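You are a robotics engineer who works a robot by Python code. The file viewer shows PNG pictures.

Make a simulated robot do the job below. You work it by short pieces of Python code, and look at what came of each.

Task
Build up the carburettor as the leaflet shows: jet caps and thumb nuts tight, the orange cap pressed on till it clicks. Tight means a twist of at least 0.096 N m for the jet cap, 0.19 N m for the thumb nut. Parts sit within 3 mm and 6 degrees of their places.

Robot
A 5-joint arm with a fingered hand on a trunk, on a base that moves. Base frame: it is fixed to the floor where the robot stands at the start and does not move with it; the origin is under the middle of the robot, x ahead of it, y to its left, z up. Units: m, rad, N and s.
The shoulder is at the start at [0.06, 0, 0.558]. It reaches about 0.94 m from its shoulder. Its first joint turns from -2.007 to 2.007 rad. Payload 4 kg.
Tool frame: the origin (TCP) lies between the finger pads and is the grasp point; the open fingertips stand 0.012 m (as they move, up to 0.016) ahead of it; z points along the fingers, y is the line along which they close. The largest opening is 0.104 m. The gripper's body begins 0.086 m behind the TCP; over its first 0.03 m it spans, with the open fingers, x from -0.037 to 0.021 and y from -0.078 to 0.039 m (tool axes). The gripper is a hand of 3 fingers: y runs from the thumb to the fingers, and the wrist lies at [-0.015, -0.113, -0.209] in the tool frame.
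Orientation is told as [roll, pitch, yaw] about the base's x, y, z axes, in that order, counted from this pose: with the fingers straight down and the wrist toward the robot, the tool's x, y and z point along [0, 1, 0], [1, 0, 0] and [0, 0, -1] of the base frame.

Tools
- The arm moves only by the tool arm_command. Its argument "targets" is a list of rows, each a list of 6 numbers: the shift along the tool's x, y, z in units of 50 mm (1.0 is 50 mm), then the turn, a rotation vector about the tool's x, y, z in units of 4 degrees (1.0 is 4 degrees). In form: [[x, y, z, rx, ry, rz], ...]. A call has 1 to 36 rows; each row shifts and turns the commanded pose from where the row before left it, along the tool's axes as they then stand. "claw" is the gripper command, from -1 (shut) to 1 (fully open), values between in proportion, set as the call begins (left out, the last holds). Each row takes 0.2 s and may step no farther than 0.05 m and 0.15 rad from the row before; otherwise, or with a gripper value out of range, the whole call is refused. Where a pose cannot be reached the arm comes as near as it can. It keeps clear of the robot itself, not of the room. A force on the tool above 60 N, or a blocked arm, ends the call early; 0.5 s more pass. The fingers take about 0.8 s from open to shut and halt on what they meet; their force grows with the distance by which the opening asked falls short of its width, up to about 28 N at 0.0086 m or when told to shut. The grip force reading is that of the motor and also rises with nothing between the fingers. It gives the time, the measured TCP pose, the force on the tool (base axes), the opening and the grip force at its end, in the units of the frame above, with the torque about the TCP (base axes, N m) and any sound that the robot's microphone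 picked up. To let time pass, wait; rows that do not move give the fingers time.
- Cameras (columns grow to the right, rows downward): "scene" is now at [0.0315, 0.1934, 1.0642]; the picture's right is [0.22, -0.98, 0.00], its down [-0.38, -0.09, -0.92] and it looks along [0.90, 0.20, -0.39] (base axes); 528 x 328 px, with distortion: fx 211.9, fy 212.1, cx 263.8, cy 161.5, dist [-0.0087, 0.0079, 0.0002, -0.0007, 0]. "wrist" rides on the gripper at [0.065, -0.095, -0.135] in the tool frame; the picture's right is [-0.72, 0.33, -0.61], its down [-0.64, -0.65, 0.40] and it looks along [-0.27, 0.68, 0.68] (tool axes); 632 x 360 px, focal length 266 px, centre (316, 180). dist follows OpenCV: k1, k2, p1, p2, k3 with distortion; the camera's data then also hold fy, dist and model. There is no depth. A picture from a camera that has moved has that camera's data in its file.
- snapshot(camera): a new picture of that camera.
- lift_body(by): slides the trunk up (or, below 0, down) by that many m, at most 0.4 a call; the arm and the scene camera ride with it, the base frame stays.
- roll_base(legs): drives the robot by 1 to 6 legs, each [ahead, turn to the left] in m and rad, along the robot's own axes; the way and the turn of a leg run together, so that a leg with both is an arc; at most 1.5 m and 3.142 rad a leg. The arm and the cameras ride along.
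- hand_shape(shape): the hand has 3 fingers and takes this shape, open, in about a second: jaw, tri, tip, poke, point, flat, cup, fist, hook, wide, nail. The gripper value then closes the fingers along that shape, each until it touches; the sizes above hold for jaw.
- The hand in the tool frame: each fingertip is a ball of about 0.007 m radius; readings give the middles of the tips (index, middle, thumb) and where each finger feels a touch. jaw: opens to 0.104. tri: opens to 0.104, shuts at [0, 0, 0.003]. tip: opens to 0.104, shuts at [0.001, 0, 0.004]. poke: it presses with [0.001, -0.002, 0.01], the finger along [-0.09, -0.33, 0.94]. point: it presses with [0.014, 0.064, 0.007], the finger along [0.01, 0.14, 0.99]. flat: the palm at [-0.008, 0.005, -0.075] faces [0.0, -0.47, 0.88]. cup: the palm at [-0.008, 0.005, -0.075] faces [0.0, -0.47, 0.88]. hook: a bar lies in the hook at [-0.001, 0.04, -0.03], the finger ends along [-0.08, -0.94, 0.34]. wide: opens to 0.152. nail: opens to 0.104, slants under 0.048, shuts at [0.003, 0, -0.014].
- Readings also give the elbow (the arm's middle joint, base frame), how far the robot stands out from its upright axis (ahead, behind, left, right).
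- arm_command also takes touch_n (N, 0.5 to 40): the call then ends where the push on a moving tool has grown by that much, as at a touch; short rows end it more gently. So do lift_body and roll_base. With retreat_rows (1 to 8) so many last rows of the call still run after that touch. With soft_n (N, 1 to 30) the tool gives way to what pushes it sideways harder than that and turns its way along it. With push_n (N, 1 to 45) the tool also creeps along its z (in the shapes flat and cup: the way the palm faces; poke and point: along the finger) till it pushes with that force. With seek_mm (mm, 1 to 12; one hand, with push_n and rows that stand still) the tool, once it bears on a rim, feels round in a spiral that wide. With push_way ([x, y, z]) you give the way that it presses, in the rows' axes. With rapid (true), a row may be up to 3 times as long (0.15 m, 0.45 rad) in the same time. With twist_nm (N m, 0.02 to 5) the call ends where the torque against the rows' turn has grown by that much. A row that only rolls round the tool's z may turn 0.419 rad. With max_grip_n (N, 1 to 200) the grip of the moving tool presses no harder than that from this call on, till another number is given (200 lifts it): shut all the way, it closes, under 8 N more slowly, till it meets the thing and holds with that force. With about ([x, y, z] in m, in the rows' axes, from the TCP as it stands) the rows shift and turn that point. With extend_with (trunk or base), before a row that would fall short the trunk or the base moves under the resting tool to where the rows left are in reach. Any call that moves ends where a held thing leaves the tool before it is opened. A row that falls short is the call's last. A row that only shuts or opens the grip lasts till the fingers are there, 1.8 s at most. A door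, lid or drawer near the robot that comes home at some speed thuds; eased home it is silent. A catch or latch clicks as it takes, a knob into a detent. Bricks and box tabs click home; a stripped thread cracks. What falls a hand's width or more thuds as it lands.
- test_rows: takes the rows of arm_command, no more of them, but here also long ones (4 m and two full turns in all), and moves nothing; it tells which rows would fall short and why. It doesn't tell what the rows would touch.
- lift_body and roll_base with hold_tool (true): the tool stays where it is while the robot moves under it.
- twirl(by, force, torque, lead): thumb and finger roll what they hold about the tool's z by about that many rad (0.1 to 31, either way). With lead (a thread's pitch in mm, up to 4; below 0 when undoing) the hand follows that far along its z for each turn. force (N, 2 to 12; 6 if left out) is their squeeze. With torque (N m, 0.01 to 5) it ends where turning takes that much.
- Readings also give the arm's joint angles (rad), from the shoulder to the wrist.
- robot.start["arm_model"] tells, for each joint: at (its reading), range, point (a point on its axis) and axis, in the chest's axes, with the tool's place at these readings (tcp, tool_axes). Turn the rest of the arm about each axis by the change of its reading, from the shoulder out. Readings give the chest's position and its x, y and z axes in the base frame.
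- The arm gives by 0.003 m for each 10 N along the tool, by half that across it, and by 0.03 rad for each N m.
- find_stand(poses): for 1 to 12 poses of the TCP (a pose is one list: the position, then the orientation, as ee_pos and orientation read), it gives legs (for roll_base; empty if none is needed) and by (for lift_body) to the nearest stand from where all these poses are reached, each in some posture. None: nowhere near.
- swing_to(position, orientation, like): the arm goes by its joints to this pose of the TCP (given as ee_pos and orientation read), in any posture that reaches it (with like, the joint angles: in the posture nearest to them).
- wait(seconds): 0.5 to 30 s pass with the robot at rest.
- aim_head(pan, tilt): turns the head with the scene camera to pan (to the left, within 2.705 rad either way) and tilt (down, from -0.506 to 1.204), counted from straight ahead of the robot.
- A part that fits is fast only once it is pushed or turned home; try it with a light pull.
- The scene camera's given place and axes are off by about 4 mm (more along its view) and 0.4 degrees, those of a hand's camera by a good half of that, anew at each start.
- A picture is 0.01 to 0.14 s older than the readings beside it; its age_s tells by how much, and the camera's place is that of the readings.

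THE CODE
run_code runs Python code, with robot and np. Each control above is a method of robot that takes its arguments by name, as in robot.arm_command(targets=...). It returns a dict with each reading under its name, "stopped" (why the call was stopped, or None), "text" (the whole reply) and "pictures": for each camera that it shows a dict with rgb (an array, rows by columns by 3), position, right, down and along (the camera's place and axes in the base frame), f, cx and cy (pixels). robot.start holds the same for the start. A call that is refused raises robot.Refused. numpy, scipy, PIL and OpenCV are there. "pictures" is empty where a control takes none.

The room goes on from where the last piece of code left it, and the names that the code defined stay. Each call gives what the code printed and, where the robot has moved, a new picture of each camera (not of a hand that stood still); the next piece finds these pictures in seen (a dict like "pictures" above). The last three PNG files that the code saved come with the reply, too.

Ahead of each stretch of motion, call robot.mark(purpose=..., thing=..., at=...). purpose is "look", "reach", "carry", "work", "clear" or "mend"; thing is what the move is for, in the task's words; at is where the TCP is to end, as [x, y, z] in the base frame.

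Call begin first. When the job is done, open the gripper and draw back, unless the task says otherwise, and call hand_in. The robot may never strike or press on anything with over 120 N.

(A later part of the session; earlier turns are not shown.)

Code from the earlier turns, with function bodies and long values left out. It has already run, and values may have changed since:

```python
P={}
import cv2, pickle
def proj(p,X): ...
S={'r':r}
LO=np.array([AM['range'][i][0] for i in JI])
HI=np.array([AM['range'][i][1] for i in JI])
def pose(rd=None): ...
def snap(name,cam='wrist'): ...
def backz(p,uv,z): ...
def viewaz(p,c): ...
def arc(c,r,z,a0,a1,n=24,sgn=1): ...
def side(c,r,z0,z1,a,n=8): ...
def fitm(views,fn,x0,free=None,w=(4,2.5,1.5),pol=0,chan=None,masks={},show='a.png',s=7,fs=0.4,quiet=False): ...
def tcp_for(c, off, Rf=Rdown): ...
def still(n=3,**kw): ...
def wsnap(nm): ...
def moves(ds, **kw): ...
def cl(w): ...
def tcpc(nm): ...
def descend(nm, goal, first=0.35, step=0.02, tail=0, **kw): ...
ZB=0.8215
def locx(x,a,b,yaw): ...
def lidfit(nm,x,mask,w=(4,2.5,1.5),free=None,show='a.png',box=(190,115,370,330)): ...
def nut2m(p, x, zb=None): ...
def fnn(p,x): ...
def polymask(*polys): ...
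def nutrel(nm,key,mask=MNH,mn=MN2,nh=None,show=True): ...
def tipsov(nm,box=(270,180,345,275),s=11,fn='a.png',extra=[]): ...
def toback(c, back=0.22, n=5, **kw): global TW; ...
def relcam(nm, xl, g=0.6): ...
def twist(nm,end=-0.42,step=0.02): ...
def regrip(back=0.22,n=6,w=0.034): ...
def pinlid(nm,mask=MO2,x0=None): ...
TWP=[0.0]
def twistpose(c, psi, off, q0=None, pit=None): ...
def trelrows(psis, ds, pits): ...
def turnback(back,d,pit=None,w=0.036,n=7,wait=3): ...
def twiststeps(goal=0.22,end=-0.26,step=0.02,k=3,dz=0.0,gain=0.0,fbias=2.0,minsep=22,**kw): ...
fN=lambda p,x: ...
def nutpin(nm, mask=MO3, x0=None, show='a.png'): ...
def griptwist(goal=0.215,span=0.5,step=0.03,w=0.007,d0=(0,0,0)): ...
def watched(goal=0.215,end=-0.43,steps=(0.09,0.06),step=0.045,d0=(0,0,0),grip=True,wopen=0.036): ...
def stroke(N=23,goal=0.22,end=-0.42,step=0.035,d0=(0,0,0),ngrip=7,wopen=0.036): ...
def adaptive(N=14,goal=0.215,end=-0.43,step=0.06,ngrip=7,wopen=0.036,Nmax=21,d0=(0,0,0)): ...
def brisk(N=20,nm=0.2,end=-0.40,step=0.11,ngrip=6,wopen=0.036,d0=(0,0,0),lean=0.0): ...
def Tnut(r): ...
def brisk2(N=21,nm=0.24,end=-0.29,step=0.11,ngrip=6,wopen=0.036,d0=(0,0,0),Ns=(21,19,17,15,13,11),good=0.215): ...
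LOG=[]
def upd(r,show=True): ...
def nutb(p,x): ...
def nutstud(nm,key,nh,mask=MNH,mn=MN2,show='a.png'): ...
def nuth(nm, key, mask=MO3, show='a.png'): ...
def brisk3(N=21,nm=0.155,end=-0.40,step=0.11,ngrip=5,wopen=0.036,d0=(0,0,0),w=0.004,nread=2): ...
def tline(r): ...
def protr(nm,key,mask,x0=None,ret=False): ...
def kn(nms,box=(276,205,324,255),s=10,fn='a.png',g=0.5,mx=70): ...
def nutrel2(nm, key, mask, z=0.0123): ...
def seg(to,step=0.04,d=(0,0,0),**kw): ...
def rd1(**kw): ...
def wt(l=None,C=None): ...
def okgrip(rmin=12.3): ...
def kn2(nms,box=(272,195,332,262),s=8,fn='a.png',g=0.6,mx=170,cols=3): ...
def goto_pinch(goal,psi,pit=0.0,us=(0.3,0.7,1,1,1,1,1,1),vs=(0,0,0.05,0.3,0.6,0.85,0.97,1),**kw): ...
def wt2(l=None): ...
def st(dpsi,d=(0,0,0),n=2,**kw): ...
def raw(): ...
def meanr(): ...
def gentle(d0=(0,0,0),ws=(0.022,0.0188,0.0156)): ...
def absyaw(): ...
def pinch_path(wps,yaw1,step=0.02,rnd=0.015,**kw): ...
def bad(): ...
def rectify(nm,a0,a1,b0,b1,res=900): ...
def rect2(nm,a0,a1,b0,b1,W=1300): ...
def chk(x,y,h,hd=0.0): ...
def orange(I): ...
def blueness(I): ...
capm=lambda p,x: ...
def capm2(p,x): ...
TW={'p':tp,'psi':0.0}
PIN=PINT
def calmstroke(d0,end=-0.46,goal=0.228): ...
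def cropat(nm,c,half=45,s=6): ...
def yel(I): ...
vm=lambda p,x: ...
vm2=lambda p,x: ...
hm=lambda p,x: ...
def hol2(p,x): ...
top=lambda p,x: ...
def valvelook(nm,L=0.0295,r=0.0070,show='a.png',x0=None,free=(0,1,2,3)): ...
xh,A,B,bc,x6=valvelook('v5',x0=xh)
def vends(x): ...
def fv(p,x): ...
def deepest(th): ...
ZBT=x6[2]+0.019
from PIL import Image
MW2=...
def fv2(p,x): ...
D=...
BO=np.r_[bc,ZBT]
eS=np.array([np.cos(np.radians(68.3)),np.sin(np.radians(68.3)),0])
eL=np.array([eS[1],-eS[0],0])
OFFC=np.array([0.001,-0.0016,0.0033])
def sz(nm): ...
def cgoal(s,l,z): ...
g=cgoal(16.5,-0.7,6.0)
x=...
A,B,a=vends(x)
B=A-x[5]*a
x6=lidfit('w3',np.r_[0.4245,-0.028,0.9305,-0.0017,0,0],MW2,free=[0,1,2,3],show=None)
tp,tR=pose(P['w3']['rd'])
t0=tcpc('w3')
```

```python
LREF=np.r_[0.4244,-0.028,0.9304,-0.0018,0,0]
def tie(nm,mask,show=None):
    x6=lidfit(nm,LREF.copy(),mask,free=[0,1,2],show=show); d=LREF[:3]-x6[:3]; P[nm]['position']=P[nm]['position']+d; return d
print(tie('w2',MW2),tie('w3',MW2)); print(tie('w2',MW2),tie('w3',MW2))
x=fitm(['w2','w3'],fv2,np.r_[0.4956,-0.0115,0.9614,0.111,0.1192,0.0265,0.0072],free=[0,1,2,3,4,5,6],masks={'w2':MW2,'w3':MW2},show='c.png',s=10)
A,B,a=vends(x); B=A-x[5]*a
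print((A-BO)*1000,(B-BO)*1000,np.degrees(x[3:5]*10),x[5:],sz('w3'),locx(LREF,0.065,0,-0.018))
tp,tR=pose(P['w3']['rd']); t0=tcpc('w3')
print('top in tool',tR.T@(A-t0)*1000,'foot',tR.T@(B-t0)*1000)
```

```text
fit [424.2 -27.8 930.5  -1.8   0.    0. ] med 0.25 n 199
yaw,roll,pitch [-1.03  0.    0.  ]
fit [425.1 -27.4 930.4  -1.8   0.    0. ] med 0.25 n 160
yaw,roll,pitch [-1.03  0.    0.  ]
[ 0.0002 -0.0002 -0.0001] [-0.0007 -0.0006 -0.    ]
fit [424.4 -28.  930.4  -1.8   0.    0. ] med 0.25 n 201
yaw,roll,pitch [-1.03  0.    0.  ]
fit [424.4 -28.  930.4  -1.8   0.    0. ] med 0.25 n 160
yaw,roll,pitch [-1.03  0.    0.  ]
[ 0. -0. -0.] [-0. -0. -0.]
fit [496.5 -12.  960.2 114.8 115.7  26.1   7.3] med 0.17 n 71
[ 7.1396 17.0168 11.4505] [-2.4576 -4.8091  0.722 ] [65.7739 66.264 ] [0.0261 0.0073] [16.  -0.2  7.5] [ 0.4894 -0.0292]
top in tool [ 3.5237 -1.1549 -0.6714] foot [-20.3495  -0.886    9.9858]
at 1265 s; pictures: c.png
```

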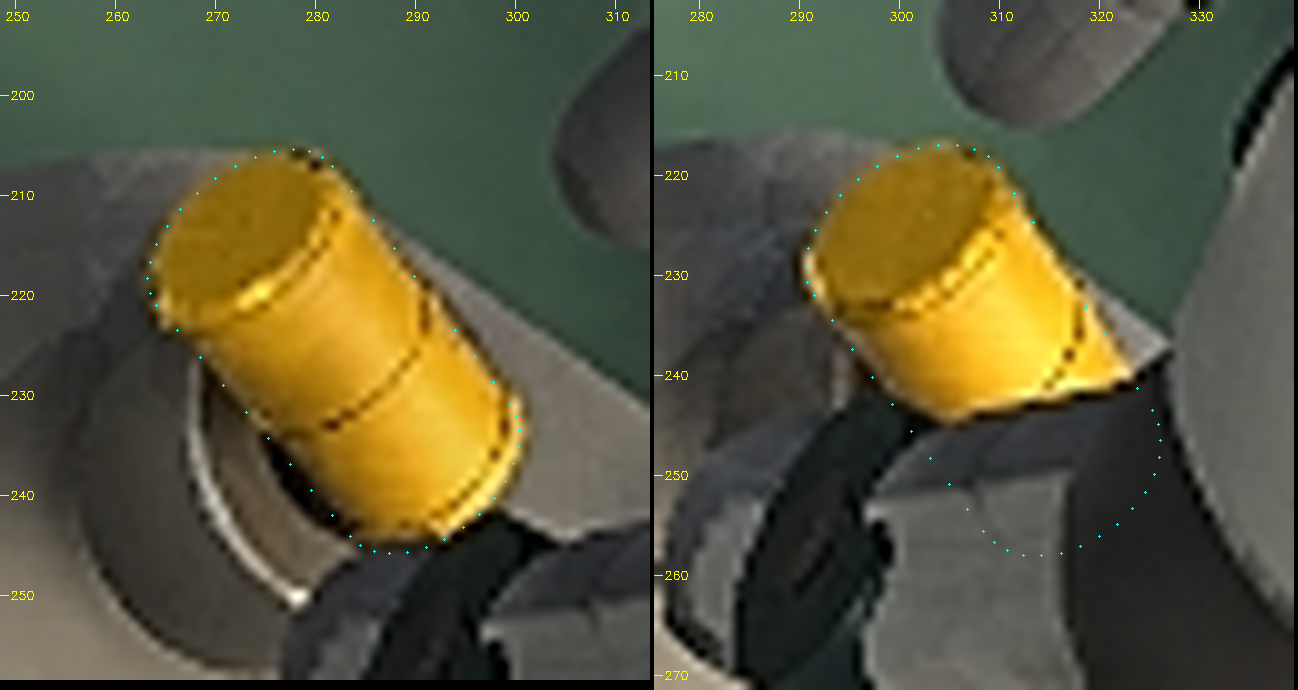

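```python
d=(2.2*eS+0.4*eL+np.array([0,0,-3.2]))/1000
robot.mark(purpose='mend',thing='needle valve',at=(pose()[0]+d).tolist())
moves([d/2,d/2],touch_n=3)
wsnap('w4'); tie('w4',MW2); print(sz('w4'))
r=still(3,claw=cl(0.0105),max_grip_n=1.5); print(r['fingertips'],r.get('touch'))
wsnap('w5')
kn2(['w4','w5'],box=(265,185,355,275),s=8,cols=2,mx=240,g=0.8)
```

```text
t 1265.6 pos [0.4987, -0.0127, 0.9554] ori [0.003, -0.001, -0.415] F [0.0, -0.2, 0.9] T [0.04, 0.0, 0.02] w 0.0275 g 0.0 stop None
fit [425.1 -27.6 930.7  -1.8   0.    0. ] med 0.22 n 143
yaw,roll,pitch [-1.03  0.    0.  ]
[18.6  0.1  3. ]
t 1267.1 pos [0.4986, -0.0126, 0.9556] ori [0.003, -0.001, -0.415] F [0.4, 1.0, -1.1] T [0.01, 0.03, 0.0] w 0.0106 g 1.1 stop None
[[0.0015, 0.012, 0.0041], [-0.0094, -0.0041, -0.0492], [-0.0005, -0.0132, 0.0029]] [None, None, [-0.0027, -0.0058, 0.0001]]
at 1267 s; pictures: scene, wrist, a.png
```

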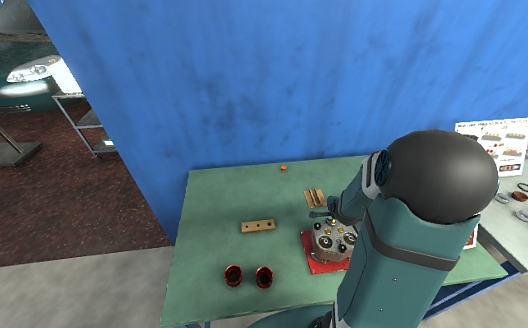

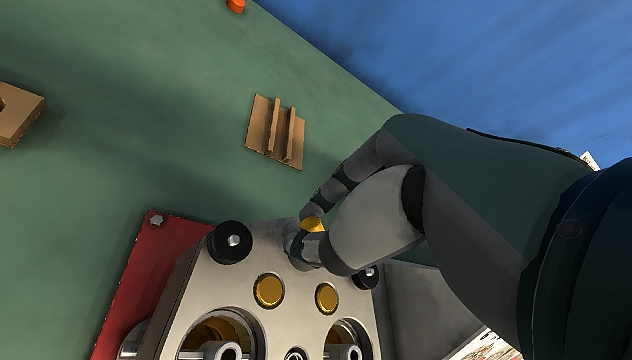

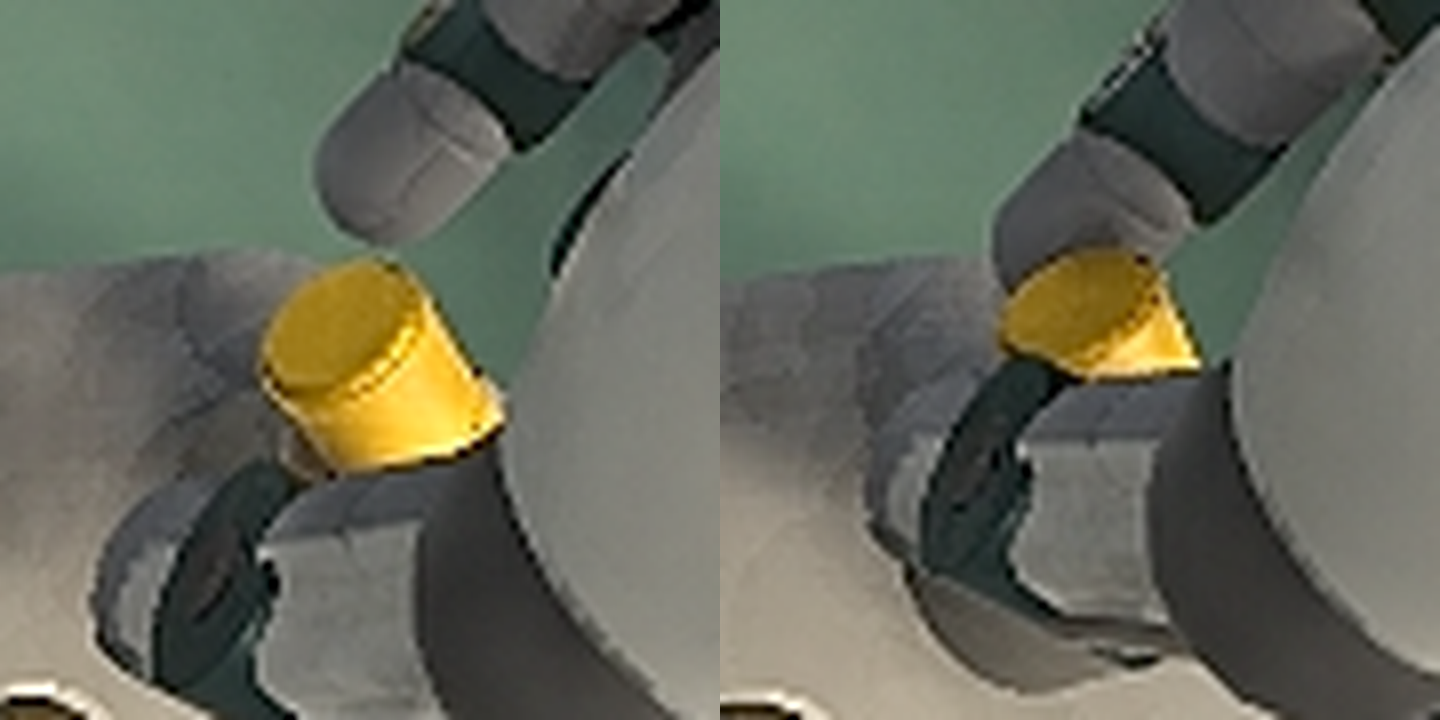

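```python
def szmove(pts,cur,**kw):
    pts=np.array([cur]+list(pts),float); ds=np.diff(pts,axis=0)
    return moves([(a*eS+b*eL+[0,0,c])/1000 for a,b,c in ds],**kw)
robot.mark(purpose='mend',thing='needle valve',at=cgoal(16,0,11).tolist())
r=szmove([(18.3,0.1,5.0),(17.8,0.1,7.2),(17.1,0.1,9.3),(16.2,0.1,11.0)],(18.6,0.1,3.0),touch_n=2.5); print(r['fingertips'],r.get('touch'))
wsnap('w6')
MW5=polymask([(283,245),(288,234),(298,229),(310,232),(328,230),(335,205),(420,160),(631,160),(631,359),(350,290),(300,266),(284,255)])
tie('w6',MW5); print(sz('w6'))
kn2(['w5','w6'],box=(265,190,355,290),s=8,cols=2,mx=240,g=0.8)
snap('w6s','scene'); im=cropat('w6s',[0.4894,-0.0291,0.95],half=20,s=20); Image.fromarray(im).save('b.png')
```

```text
EXTRA {'stopped in row 4': 'the held thing left the tool; the commanded pose is now the measured one'}
t 1268.5 pos [0.4982, -0.0144, 0.9611] ori [0.003, -0.003, -0.42] F [-0.2, 0.1, 1.0] T [0.01, 0.04, 0.0] w 0.0119 g 0.0 stop stopped in row 4: the held thing left the tool; the commanded pose is now the measured one
[[0.0015, 0.012, 0.0041], [-0.0096, -0.004, -0.0474], [-0.0005, -0.0132, 0.0029]] None
fit [425.5 -26.8 930.9  -1.8   0.    0. ] med 0.19 n 161
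yaw,roll,pitch [-1.03  0.    0.  ]
[16.9 -0.   9. ]
at 1269 s; pictures: scene, wrist, a.png, b.png
```

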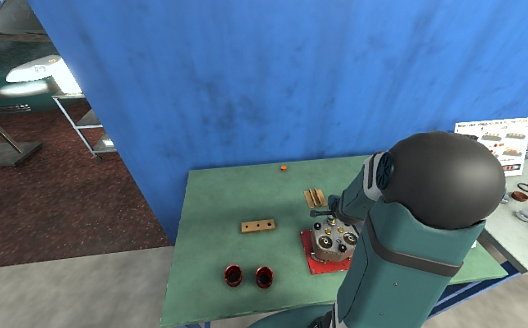

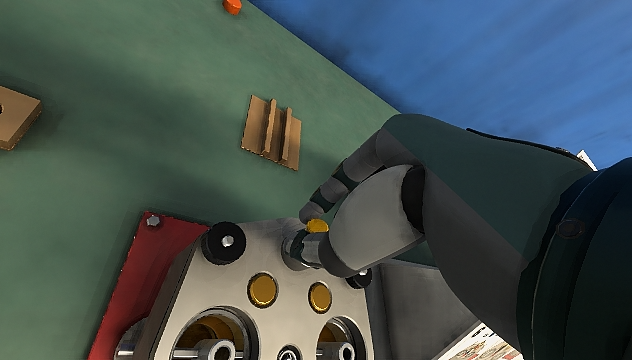

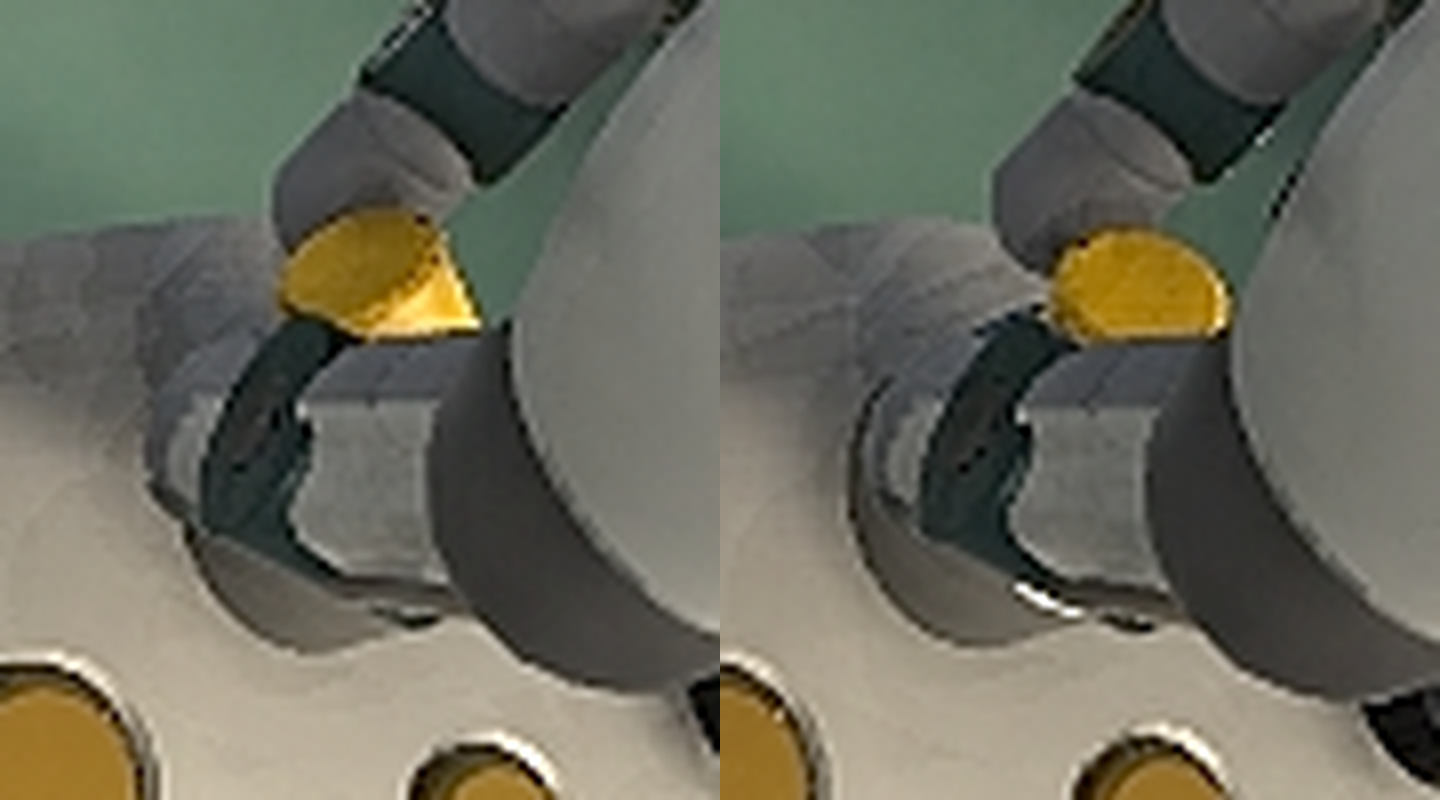

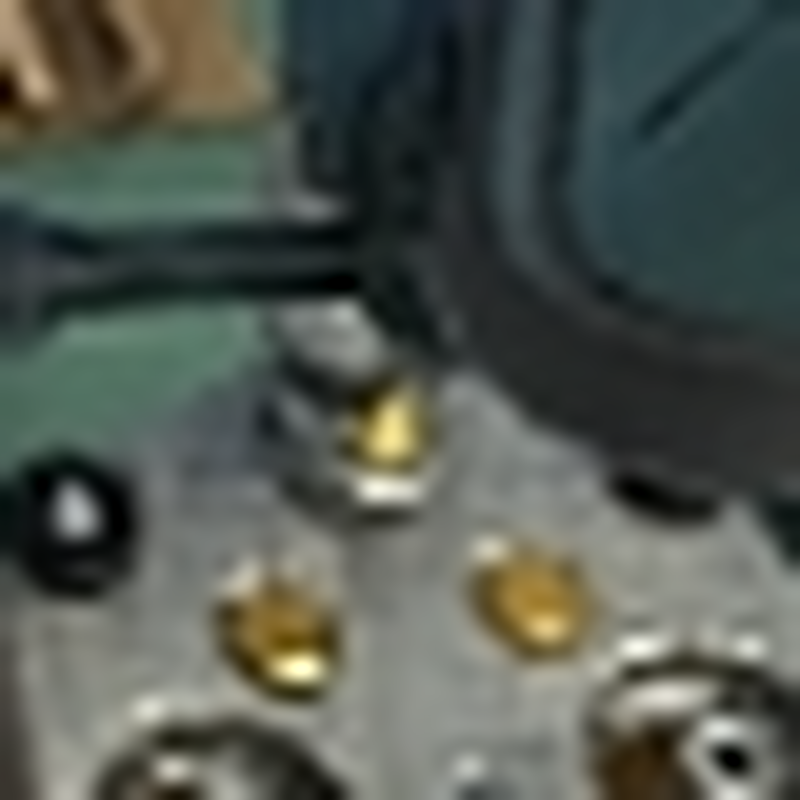

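```python
kn2(['w6'],box=(298,210,338,242),s=28,cols=1,mx=255,g=1)
p=P['w6']
MW6=polymask([(283,245),(288,234),(298,229),(310,231),(329,231),(330,215),(335,205),(420,160),(631,160),(631,359),(350,290),(300,266),(284,255)])
for z in (8,12,16,20):
    print(z,(backz(p,[(317,227.5)],ZBT+z/1000)[0]-BO)*1000)
def ftop(p,x):
    A,B,a=vends(x); u=np.cross(a,[1,0,0.]); u/=np.linalg.norm(u); v=np.cross(a,u); t=np.linspace(0,2*np.pi,48,endpoint=False)
    n=np.cos(t)[:,None]*u+np.sin(t)[:,None]*v
    return [(A+x[5]*n,A+(x[5]+0.001)*n)]
for z in (10,14,18):
    A0=backz(p,[(317,227.5)],ZBT+z/1000)[0]
    x=fitm(['w6'],ftop,np.r_[A0,0.02,0.115,0.0072],free=[0,1,3,4,5],masks={'w6':MW6},show='c.png' if z==14 else None,s=20)
    print((x[:3]-BO)*1000,np.degrees(x[3:5]*10),x[5])
```

```text
8 [11.5597 -0.1237  8.    ]
12 [ 9.61    2.9965 12.    ]
16 [ 7.6603  6.1167 16.    ]
20 [ 5.7106  9.2368 20.    ]
fit [499.6 -27.3 958.8  63.  123.2   7.9] med 0.15 n 31
[10.2494  1.7098 10.    ] [36.1215 70.5833] 0.00793090152383107
fit [498.3 -24.4 962.8  61.9 106.2   7.6] med 0.1 n 33
[ 8.8921  4.6567 14.    ] [35.4439 60.8705] 0.007582862774366295
fit [496.3 -21.3 966.8  61.9 106.3   7.4] med 0.1 n 33
[ 6.9321  7.7756 18.    ] [35.4398 60.9304] 0.00736079391980372
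at 1269 s; pictures: a.png, c.png
```

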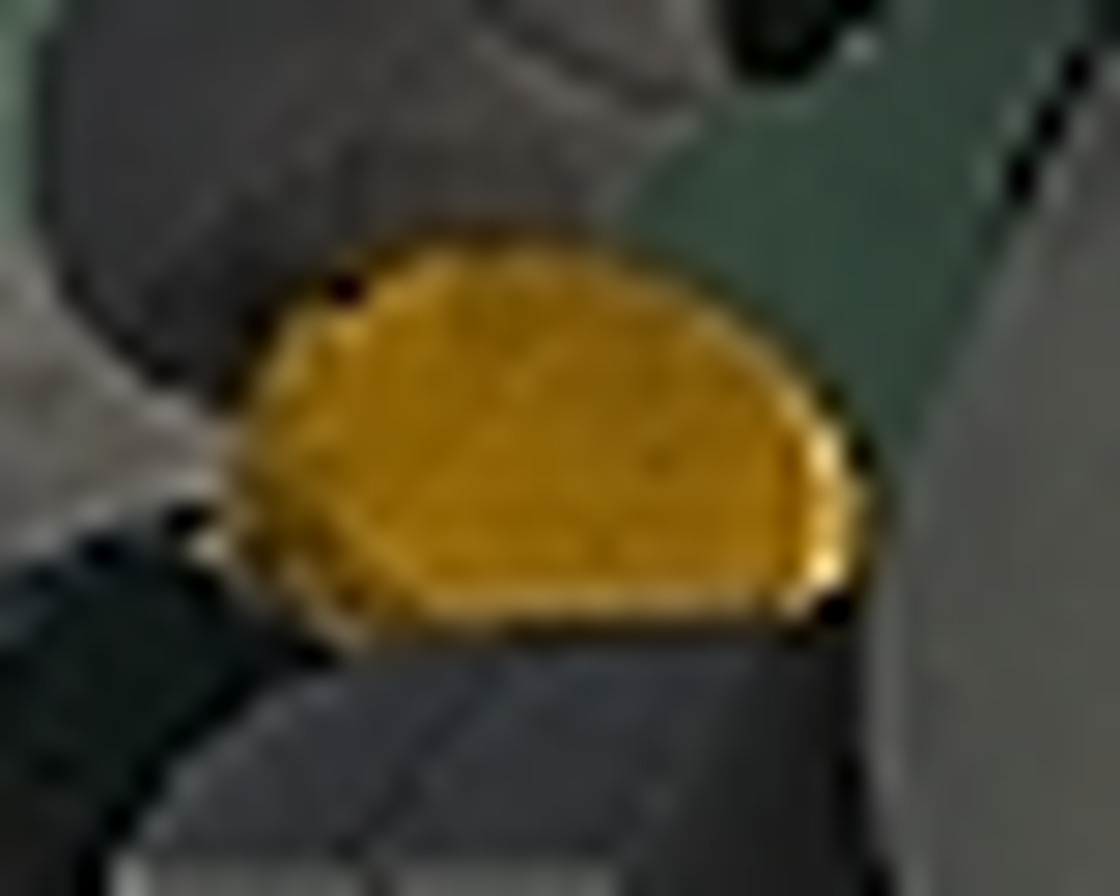

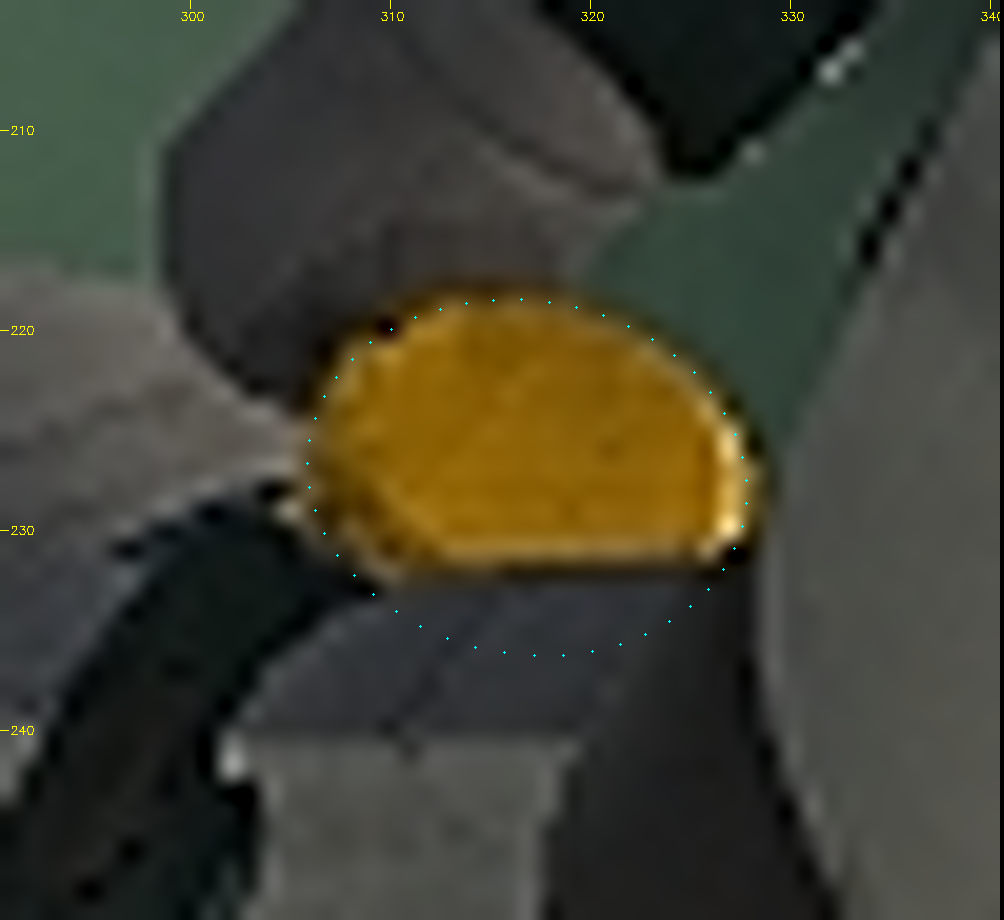

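```python
robot.mark(purpose='mend',thing='needle valve',at=cgoal(7,0.3,13.3).tolist())
r=szmove([(15.6,0.7,11.6),(13.6,1.1,13.2),(11.2,1.0,13.6),(9.0,0.7,13.5),(7.0,0.3,13.3)],(16.9,0,9.0),touch_n=2.5); print(r['fingertips'],r.get('touch'))
wsnap('w7'); tie('w7',MW5); print(sz('w7'))
kn2(['w6','w7'],box=(265,190,355,290),s=8,cols=2,mx=240,g=0.8)
snap('w7s','scene'); im=cropat('w7s',[0.4894,-0.0291,0.95],half=20,s=20); Image.fromarray(im).save('b.png')
```

```text
t 1270.0 pos [0.4938, -0.0231, 0.9666] ori [-0.002, -0.003, -0.437] F [-0.1, 0.3, 0.6] T [-0.03, 0.0, 0.01] w 0.012 g 0.1 stop None
[[0.0015, 0.012, 0.0041], [-0.0096, -0.004, -0.0474], [-0.0005, -0.0132, 0.0029]] None
fit [424.1 -27.8 931.7  -1.8   0.    0. ] med 0.19 n 184
yaw,roll,pitch [-1.03  0.    0.  ]
[ 7.9  0.6 13.6]
at 1270 s; pictures: scene, wrist, a.png, b.png
```

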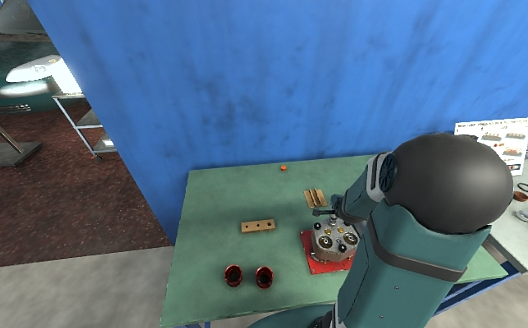

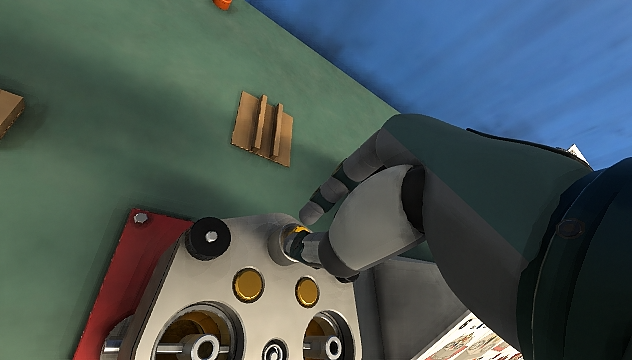

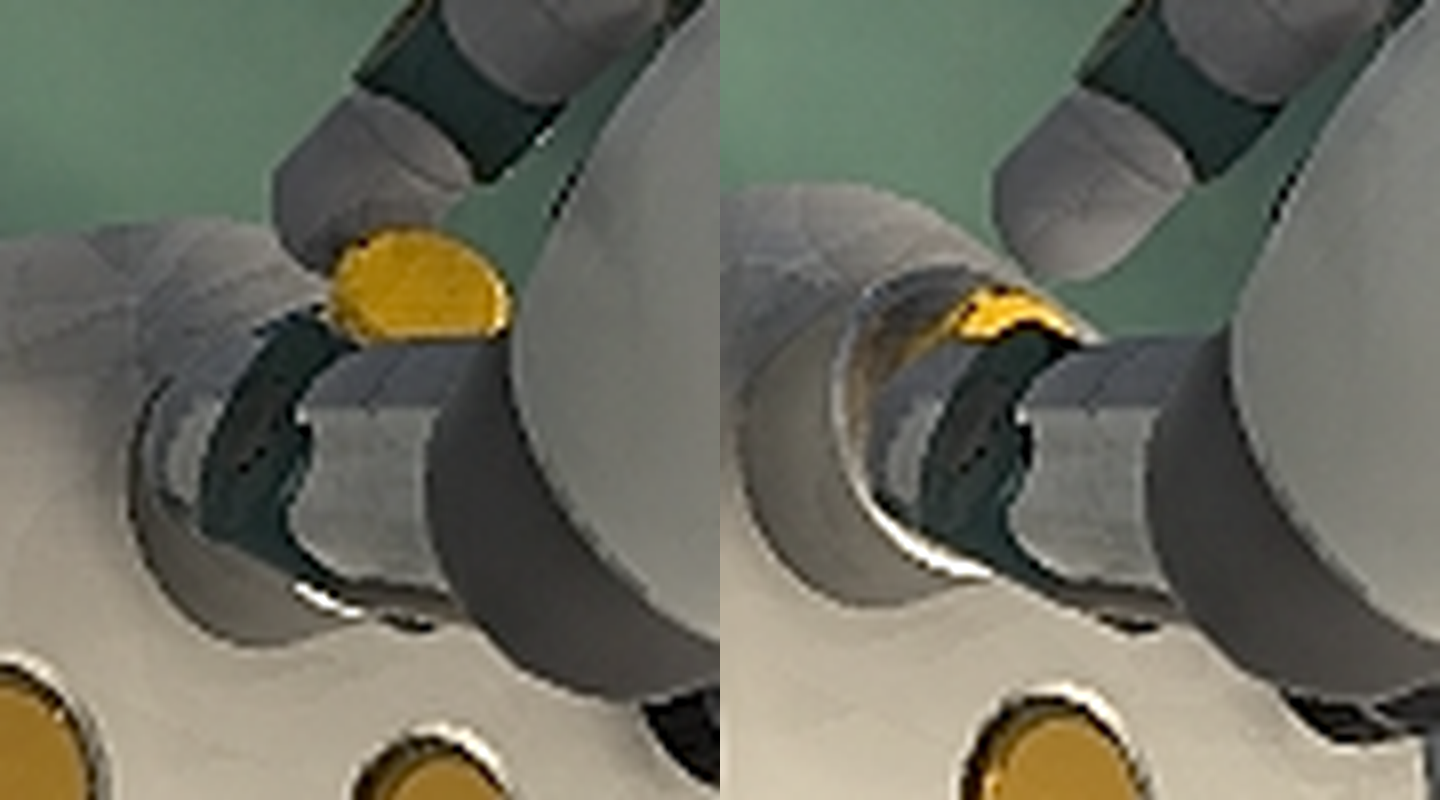

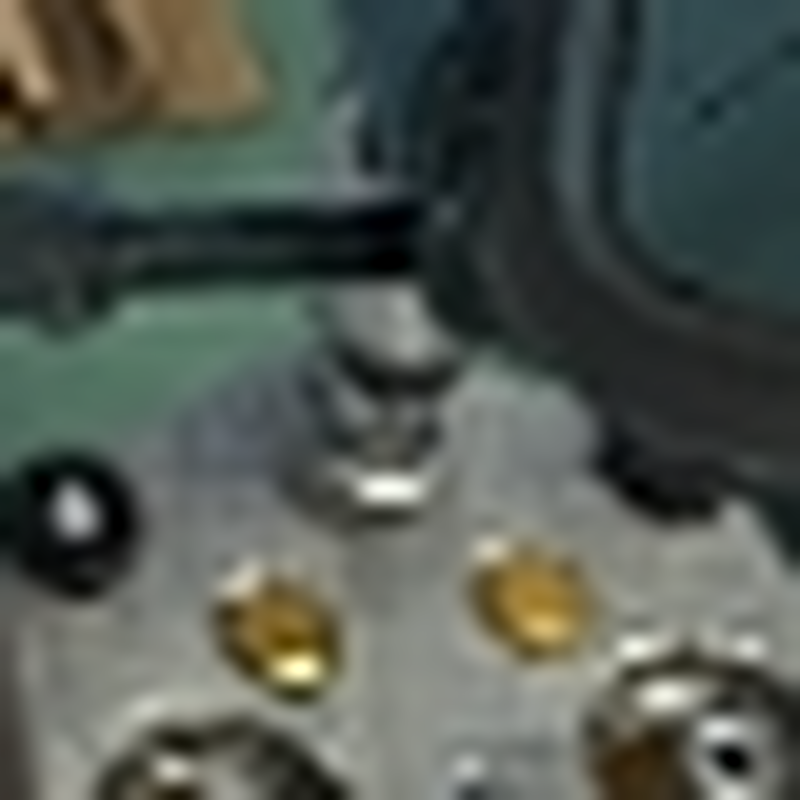

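```python
print(list(P.keys()))
ims=[cropat(n,[0.922,0.053,0.83],half=35,s=6) for n in ['e1','e2','e3']]
Image.fromarray(np.hstack(ims)).save('a.png')
for n in ['e1','e2','e3']: print(n,P[n]['position'])
import os; print(os.listdir('.'))
```

```text
['s0', 's1', 's2', 'L1', 'L2', 'L3', 's3', 'c1', 'v1', 'v2', 'rA0', 'rA1', 'rA2', 'rA2H', 'rA3', 'rA4', 'rA5', 'rA6', 'rA7', 'rA8', 'rA9', 'rB0', 'rB1', 'rB1H', 'rB2', 'rB2H', 'rB3', 'rB4', 'tA0', 'tA0H', 'rB0H', 'rA0H', 'tA1', 'tA2', 'tA3', 'tA3H', 'tA4', 'tA4H', 'tA5', 'tA6', 'tB0', 'tB1', 'tB2', 'tB3', 'tB3H', 'tB4', 'tB5', 'tB6', 'kA0', 'kA1', 'kA2', 'kA1H', 'kA2H', 'kA3', 'kA3H', 'kA4', 'kA4H', 'kA5', 'kA5H', 'kA6', 'kA7', 'kA8', 'kA9', 'kB0', 'kB1', 'kB2', 'kB2H', 'kB3', 'kB3H', 'kB4', 'kB4H', 'kB5', 'kB6', 'kB7', 'bB0', 'bB1', 'bB2', 'bB2H', 'bB3', 'bB3H', 'bB4', 'bB4H', 'bB5', 'bB5H', 'bB6', 'bB6H', 'bB7', 'bA0', 'bA2', 'bA2H', 'bA4', 'bA4H', 'bA5', 'bA5H', 'bA6', 'bA7', 'bA8', 'bA9', 'bA10', 'bA11', 'pA0', 'pA1', 'pA1H', 'pA2', 'pA3', 'pA2H', 'pA3H', 'pA4', 'pA4H', 'pA5', 'pA6', 'fA0', 'fA1', 'fA1H', 'fA2', 'fA3', 'fA2H', 'fA3H', 'fA4', 'fA4H', 'fA5', 'fA6', 'sA0', 'sA1', 'sA1H', 'sA2', 'sA3', 'sA2H', 'sA3H', 'sA4', 'sB0', 'sB1', 'sB2', 'sB3', 'sB4', 'sS1', 'sB5', 'back', 'sC0', 'sS2', 'sC1', 'sC2', 'sC3', 'sC4', 'sC5', 'sS3', 'gA0', 'gS0', 'gA1', 'gA2', 'gA3', 'gA4', 'gS1', 'gA5', 'gA6', 'gA7', 'gA8', 'gA9', 'gB0', 'gB1', 'gB2', 'gC0', 'gC1', 'gC2', 'gC3', 'gC4', 'lA0', 'lA1', 'lA2', 'lA3', 'lA4', 'lB0', 'lB1', 'lB2', 'lB3', 'lB4', 'lB5', 'lC0', 'lC1', 'lC2', 'lC3', 'lC4', 'now_s', 'now_w', 'nA0', 'nA0b', 'nA1', 'nA1b', 'nA2', 'nA2b', 'nA3', 'nA3b', 'tmp', 'nA4', 'nA4b', 'nA5', 'nA5b', 'nA6', 'nA6b', 'nA7', 'nA7b', 'kA3b', 'kA8b', 'nA8', 'nA8b', 'nA9', 'nA9b', 'nA8L', 'nA9L', 'L2b', 'nA10', 'nA10b', 'nA11', 'nA12',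 'nA13', 'nA13b', 'nA11b', 'nA11L', 'nA12b', 'nA12L', 'nA13L', 'nA14', 'nA15', 'nA15b', 'nA16', 'nA16b', 'nA17', 'nA17b', 'nA18', 'nA18b', 'nA19', 'nA20', 'nA20b', 'nA21', 'nA21b', 'nA17L', 'nA19b', 'nA19L', 'nA21L', 'nA22', 'nA22b', 'nA22L', 'nA14b', 'nA14L', 'nA18L', 'nA23', 'nA23b', 'nA23L', 'nA24', 'nA24b', 'nA24L', 'nA25', 'nA25b', 'nA25L', 'nA26', 'nA26b', 'nA26L', 'nA27', 'nA27b', 'nA27L', 'nA28', 'nA28b', 'nA28L', 'nA29', 'nA29b', 'nA29L', 'nB0', 'nB0b', 'nB1', 'nB1b', 'nB2', 'nB2b', 'nB3', 'nB3b', 'nB4', 'nB4b', 'nB5', 'nB5b', 'nB6', 'nB6b', 'nB6L', 'nB7', 'nB7b', 'nB7L', 'nB8', 'nB8b', 'nB8L', 'nB9', 'nB9b', 'nB9L', 'nB10', 'nB10b', 'nB10L', 'nB11', 'nB11b', 'nB11L', 'nB12', 'nB12b', 'nB12L', 'nB13', 'nB13b', 'nB13L', 'nB14', 'nB14b', 'nB14L', 'nB15', 'nB15b', 'nB15L', 'nB16', 'nB16b', 'nB16L', 'nB17', 'nB17b', 'nB17L', 'nB18', 'nB18b', 'nB18L', 'nB19', 'nB19b', 'nB19L', 'nB20', 'nB20b', 'nB20L', 'nB21', 'nB21b', 'nB21L', 'nB22', 'nB22b', 'nB23', 'nB23b', 'nB23L', 'nB24', 'nB24b', 'nB24L', 'c0', 'c0b', 'c0L', 'c1b', 'c1L', 'c2', 'c2b', 'c2L', 'c3', 'c3b', 'c3L', 'c4', 'c5', 'c6', 'c7', 'c8', 'c9', 'c10', 'c11', 'c12', 'c13', 'c13b', 'c13L', 'c14', 'c14b', 'c14L', 'c15', 'c15b', 'c15L', 'c16', 'c16b', 'c16L', 'd0', 'd0b', 'd0L', 'd1', 'd1b', 'd1L', 'd2', 'd2b', 'd2L', 'd3', 'd3b', 'd3L', 'd4', 'd4b', 'd4L', 'd5', 'd5b', 'd5L', 'd6', 'd6b', 'd6L', 'e0', 'e0b', 'e1', 'e1b', 'e2', 'e2b', 'e3', 'e3b', 'e4', 'e4b', 'e5', 'e5b', 'e6', 'e6b', 'e7', 'e7b', 'e7L', 'e8', 'e8b', 'e8L', 'e9', 'e9b', 'e9L', 'e10', 'e10b', 'e10L', 'v0', 'v0r', 'v1r', 'v3', 'v4', 'v5', 'v6', 'v6s', 'w0', 'w0s', 'w1', 'w2', 'w2s', 'w3', 'w4', 'w5', 'w6', 'w6s', 'w7', 'w7s']
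e1 [0.8294 0.0693 1.0158]
e2 [0.827  0.067  0.9712]
e3 [0.8256 0.0687 0.972 ]
['now.json', '.link', '.new', 'a.png', '.mark', 'c.png', '.shown', 'printed.txt', 'pics', 'b.png']
at 1270 s; pictures: a.png
```

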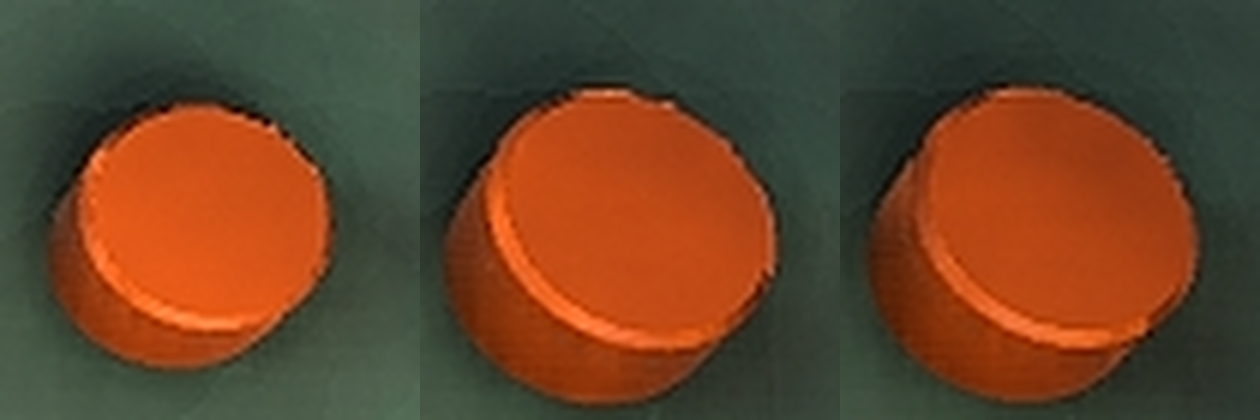

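```python
for n in ['L1','L2','L3']: print(n,P[n]['rgb'].shape)
Image.fromarray(np.vstack([cv2.resize(P[n]['rgb'],None,fx=2.2,fy=2.2,interpolation=cv2.INTER_LANCZOS4) for n in ['L2','L3'] if P[n]['rgb'].shape==P['L2']['rgb'].shape])).save('a.png')
def capm3(p,x):
    c=x[:2]; az,d=viewaz(p,c); h=np.degrees(np.arccos(min(x[2]/d,1)))
    return [arc(c,x[2]-0.0003,x[4]-0.0003,az+h,az+360-h),arc(c,x[2],x[3],az-h,az+h),side(c,x[2],x[3],x[4]-0.001,az-h),side(c,x[2],x[3],x[4]-0.001,az+h)]
for n in ['e1','e2','e3']:
    for hh in (0.016,0.02):
        x=fitm([n],capm3,[0.922,0.053,0.0145,ZB,ZB+hh],free=[0,1,2,4],w=(5,3,1.5),show='b.png',s=10)
```

```text
L1 (360, 632, 3)
L2 (360, 632, 3)
L3 (360, 632, 3)
fit [926.2  52.3  15.1 821.5 821.3] med 0.08 n 67
fit [926.2  52.3  15.1 821.5 821.2] med 0.07 n 67
fit [918.1  53.2  13.8 821.5 836.2] med 0.14 n 67
fit [918.1  53.2  13.7 821.5 836. ] med 0.13 n 47
fit [918.7  53.5  14.  821.5 836.2] med 0.16 n 68
fit [918.7  53.4  14.  821.5 836.4] med 0.16 n 64
at 1270 s; pictures: a.png, b.png
```

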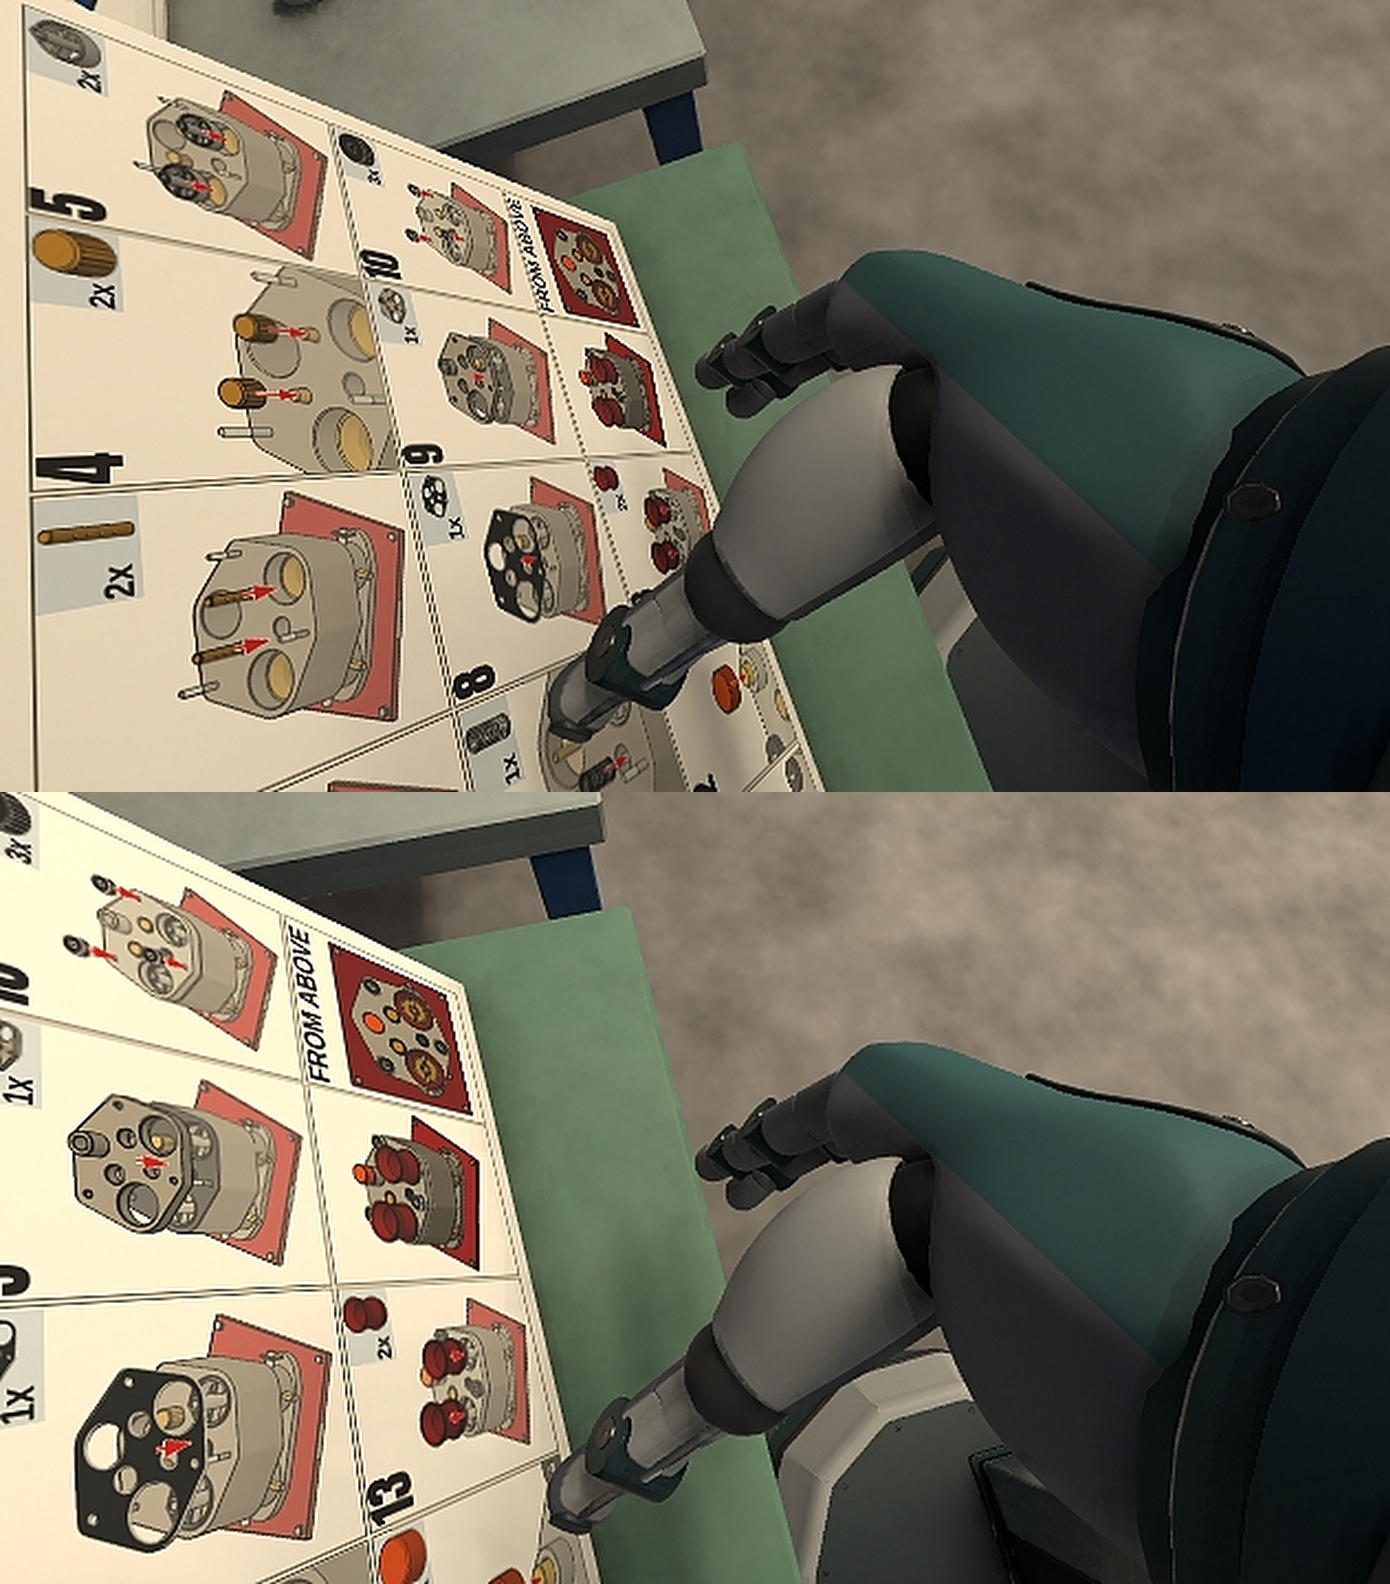

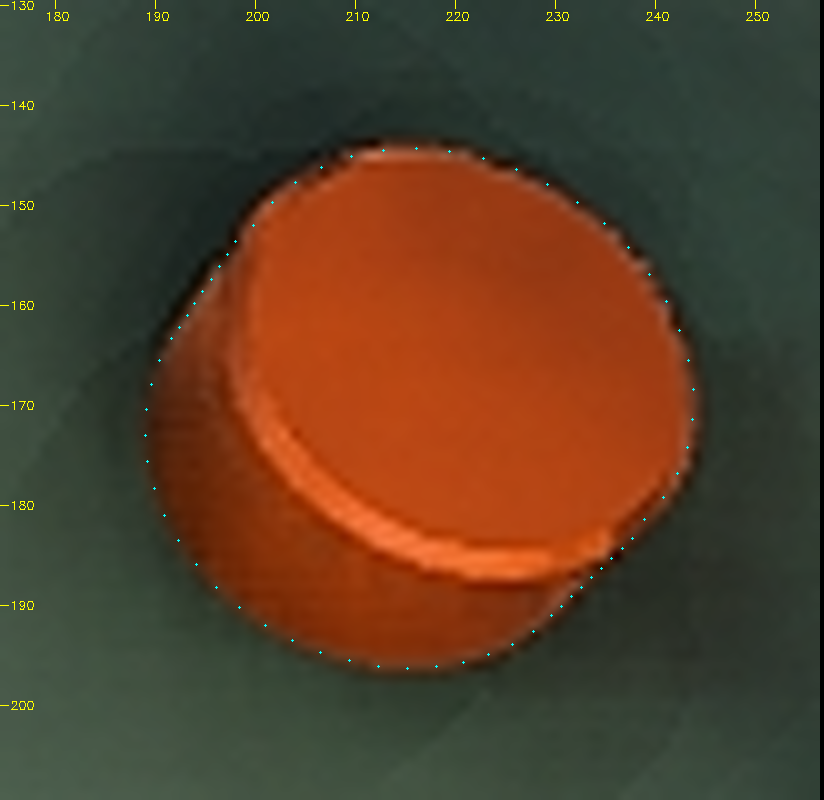

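```python
Image.fromarray(cv2.resize(P['L1']['rgb'],None,fx=2.2,fy=2.2,interpolation=cv2.INTER_LANCZOS4)).save('a.png')
a=np.rot90(P['L2']['rgb'][280:360,295:375],-1); b=np.rot90(P['L3']['rgb'][140:220,150:230],-1); c=np.rot90(P['L3']['rgb'][220:300,170:250],-1)
Image.fromarray(np.hstack([cv2.resize(np.ascontiguousarray(i),None,fx=6,fy=6,interpolation=cv2.INTER_LANCZOS4) for i in (a,b,c)])).save('b.png')
```

```text
at 1270 s; pictures: a.png, b.png
```

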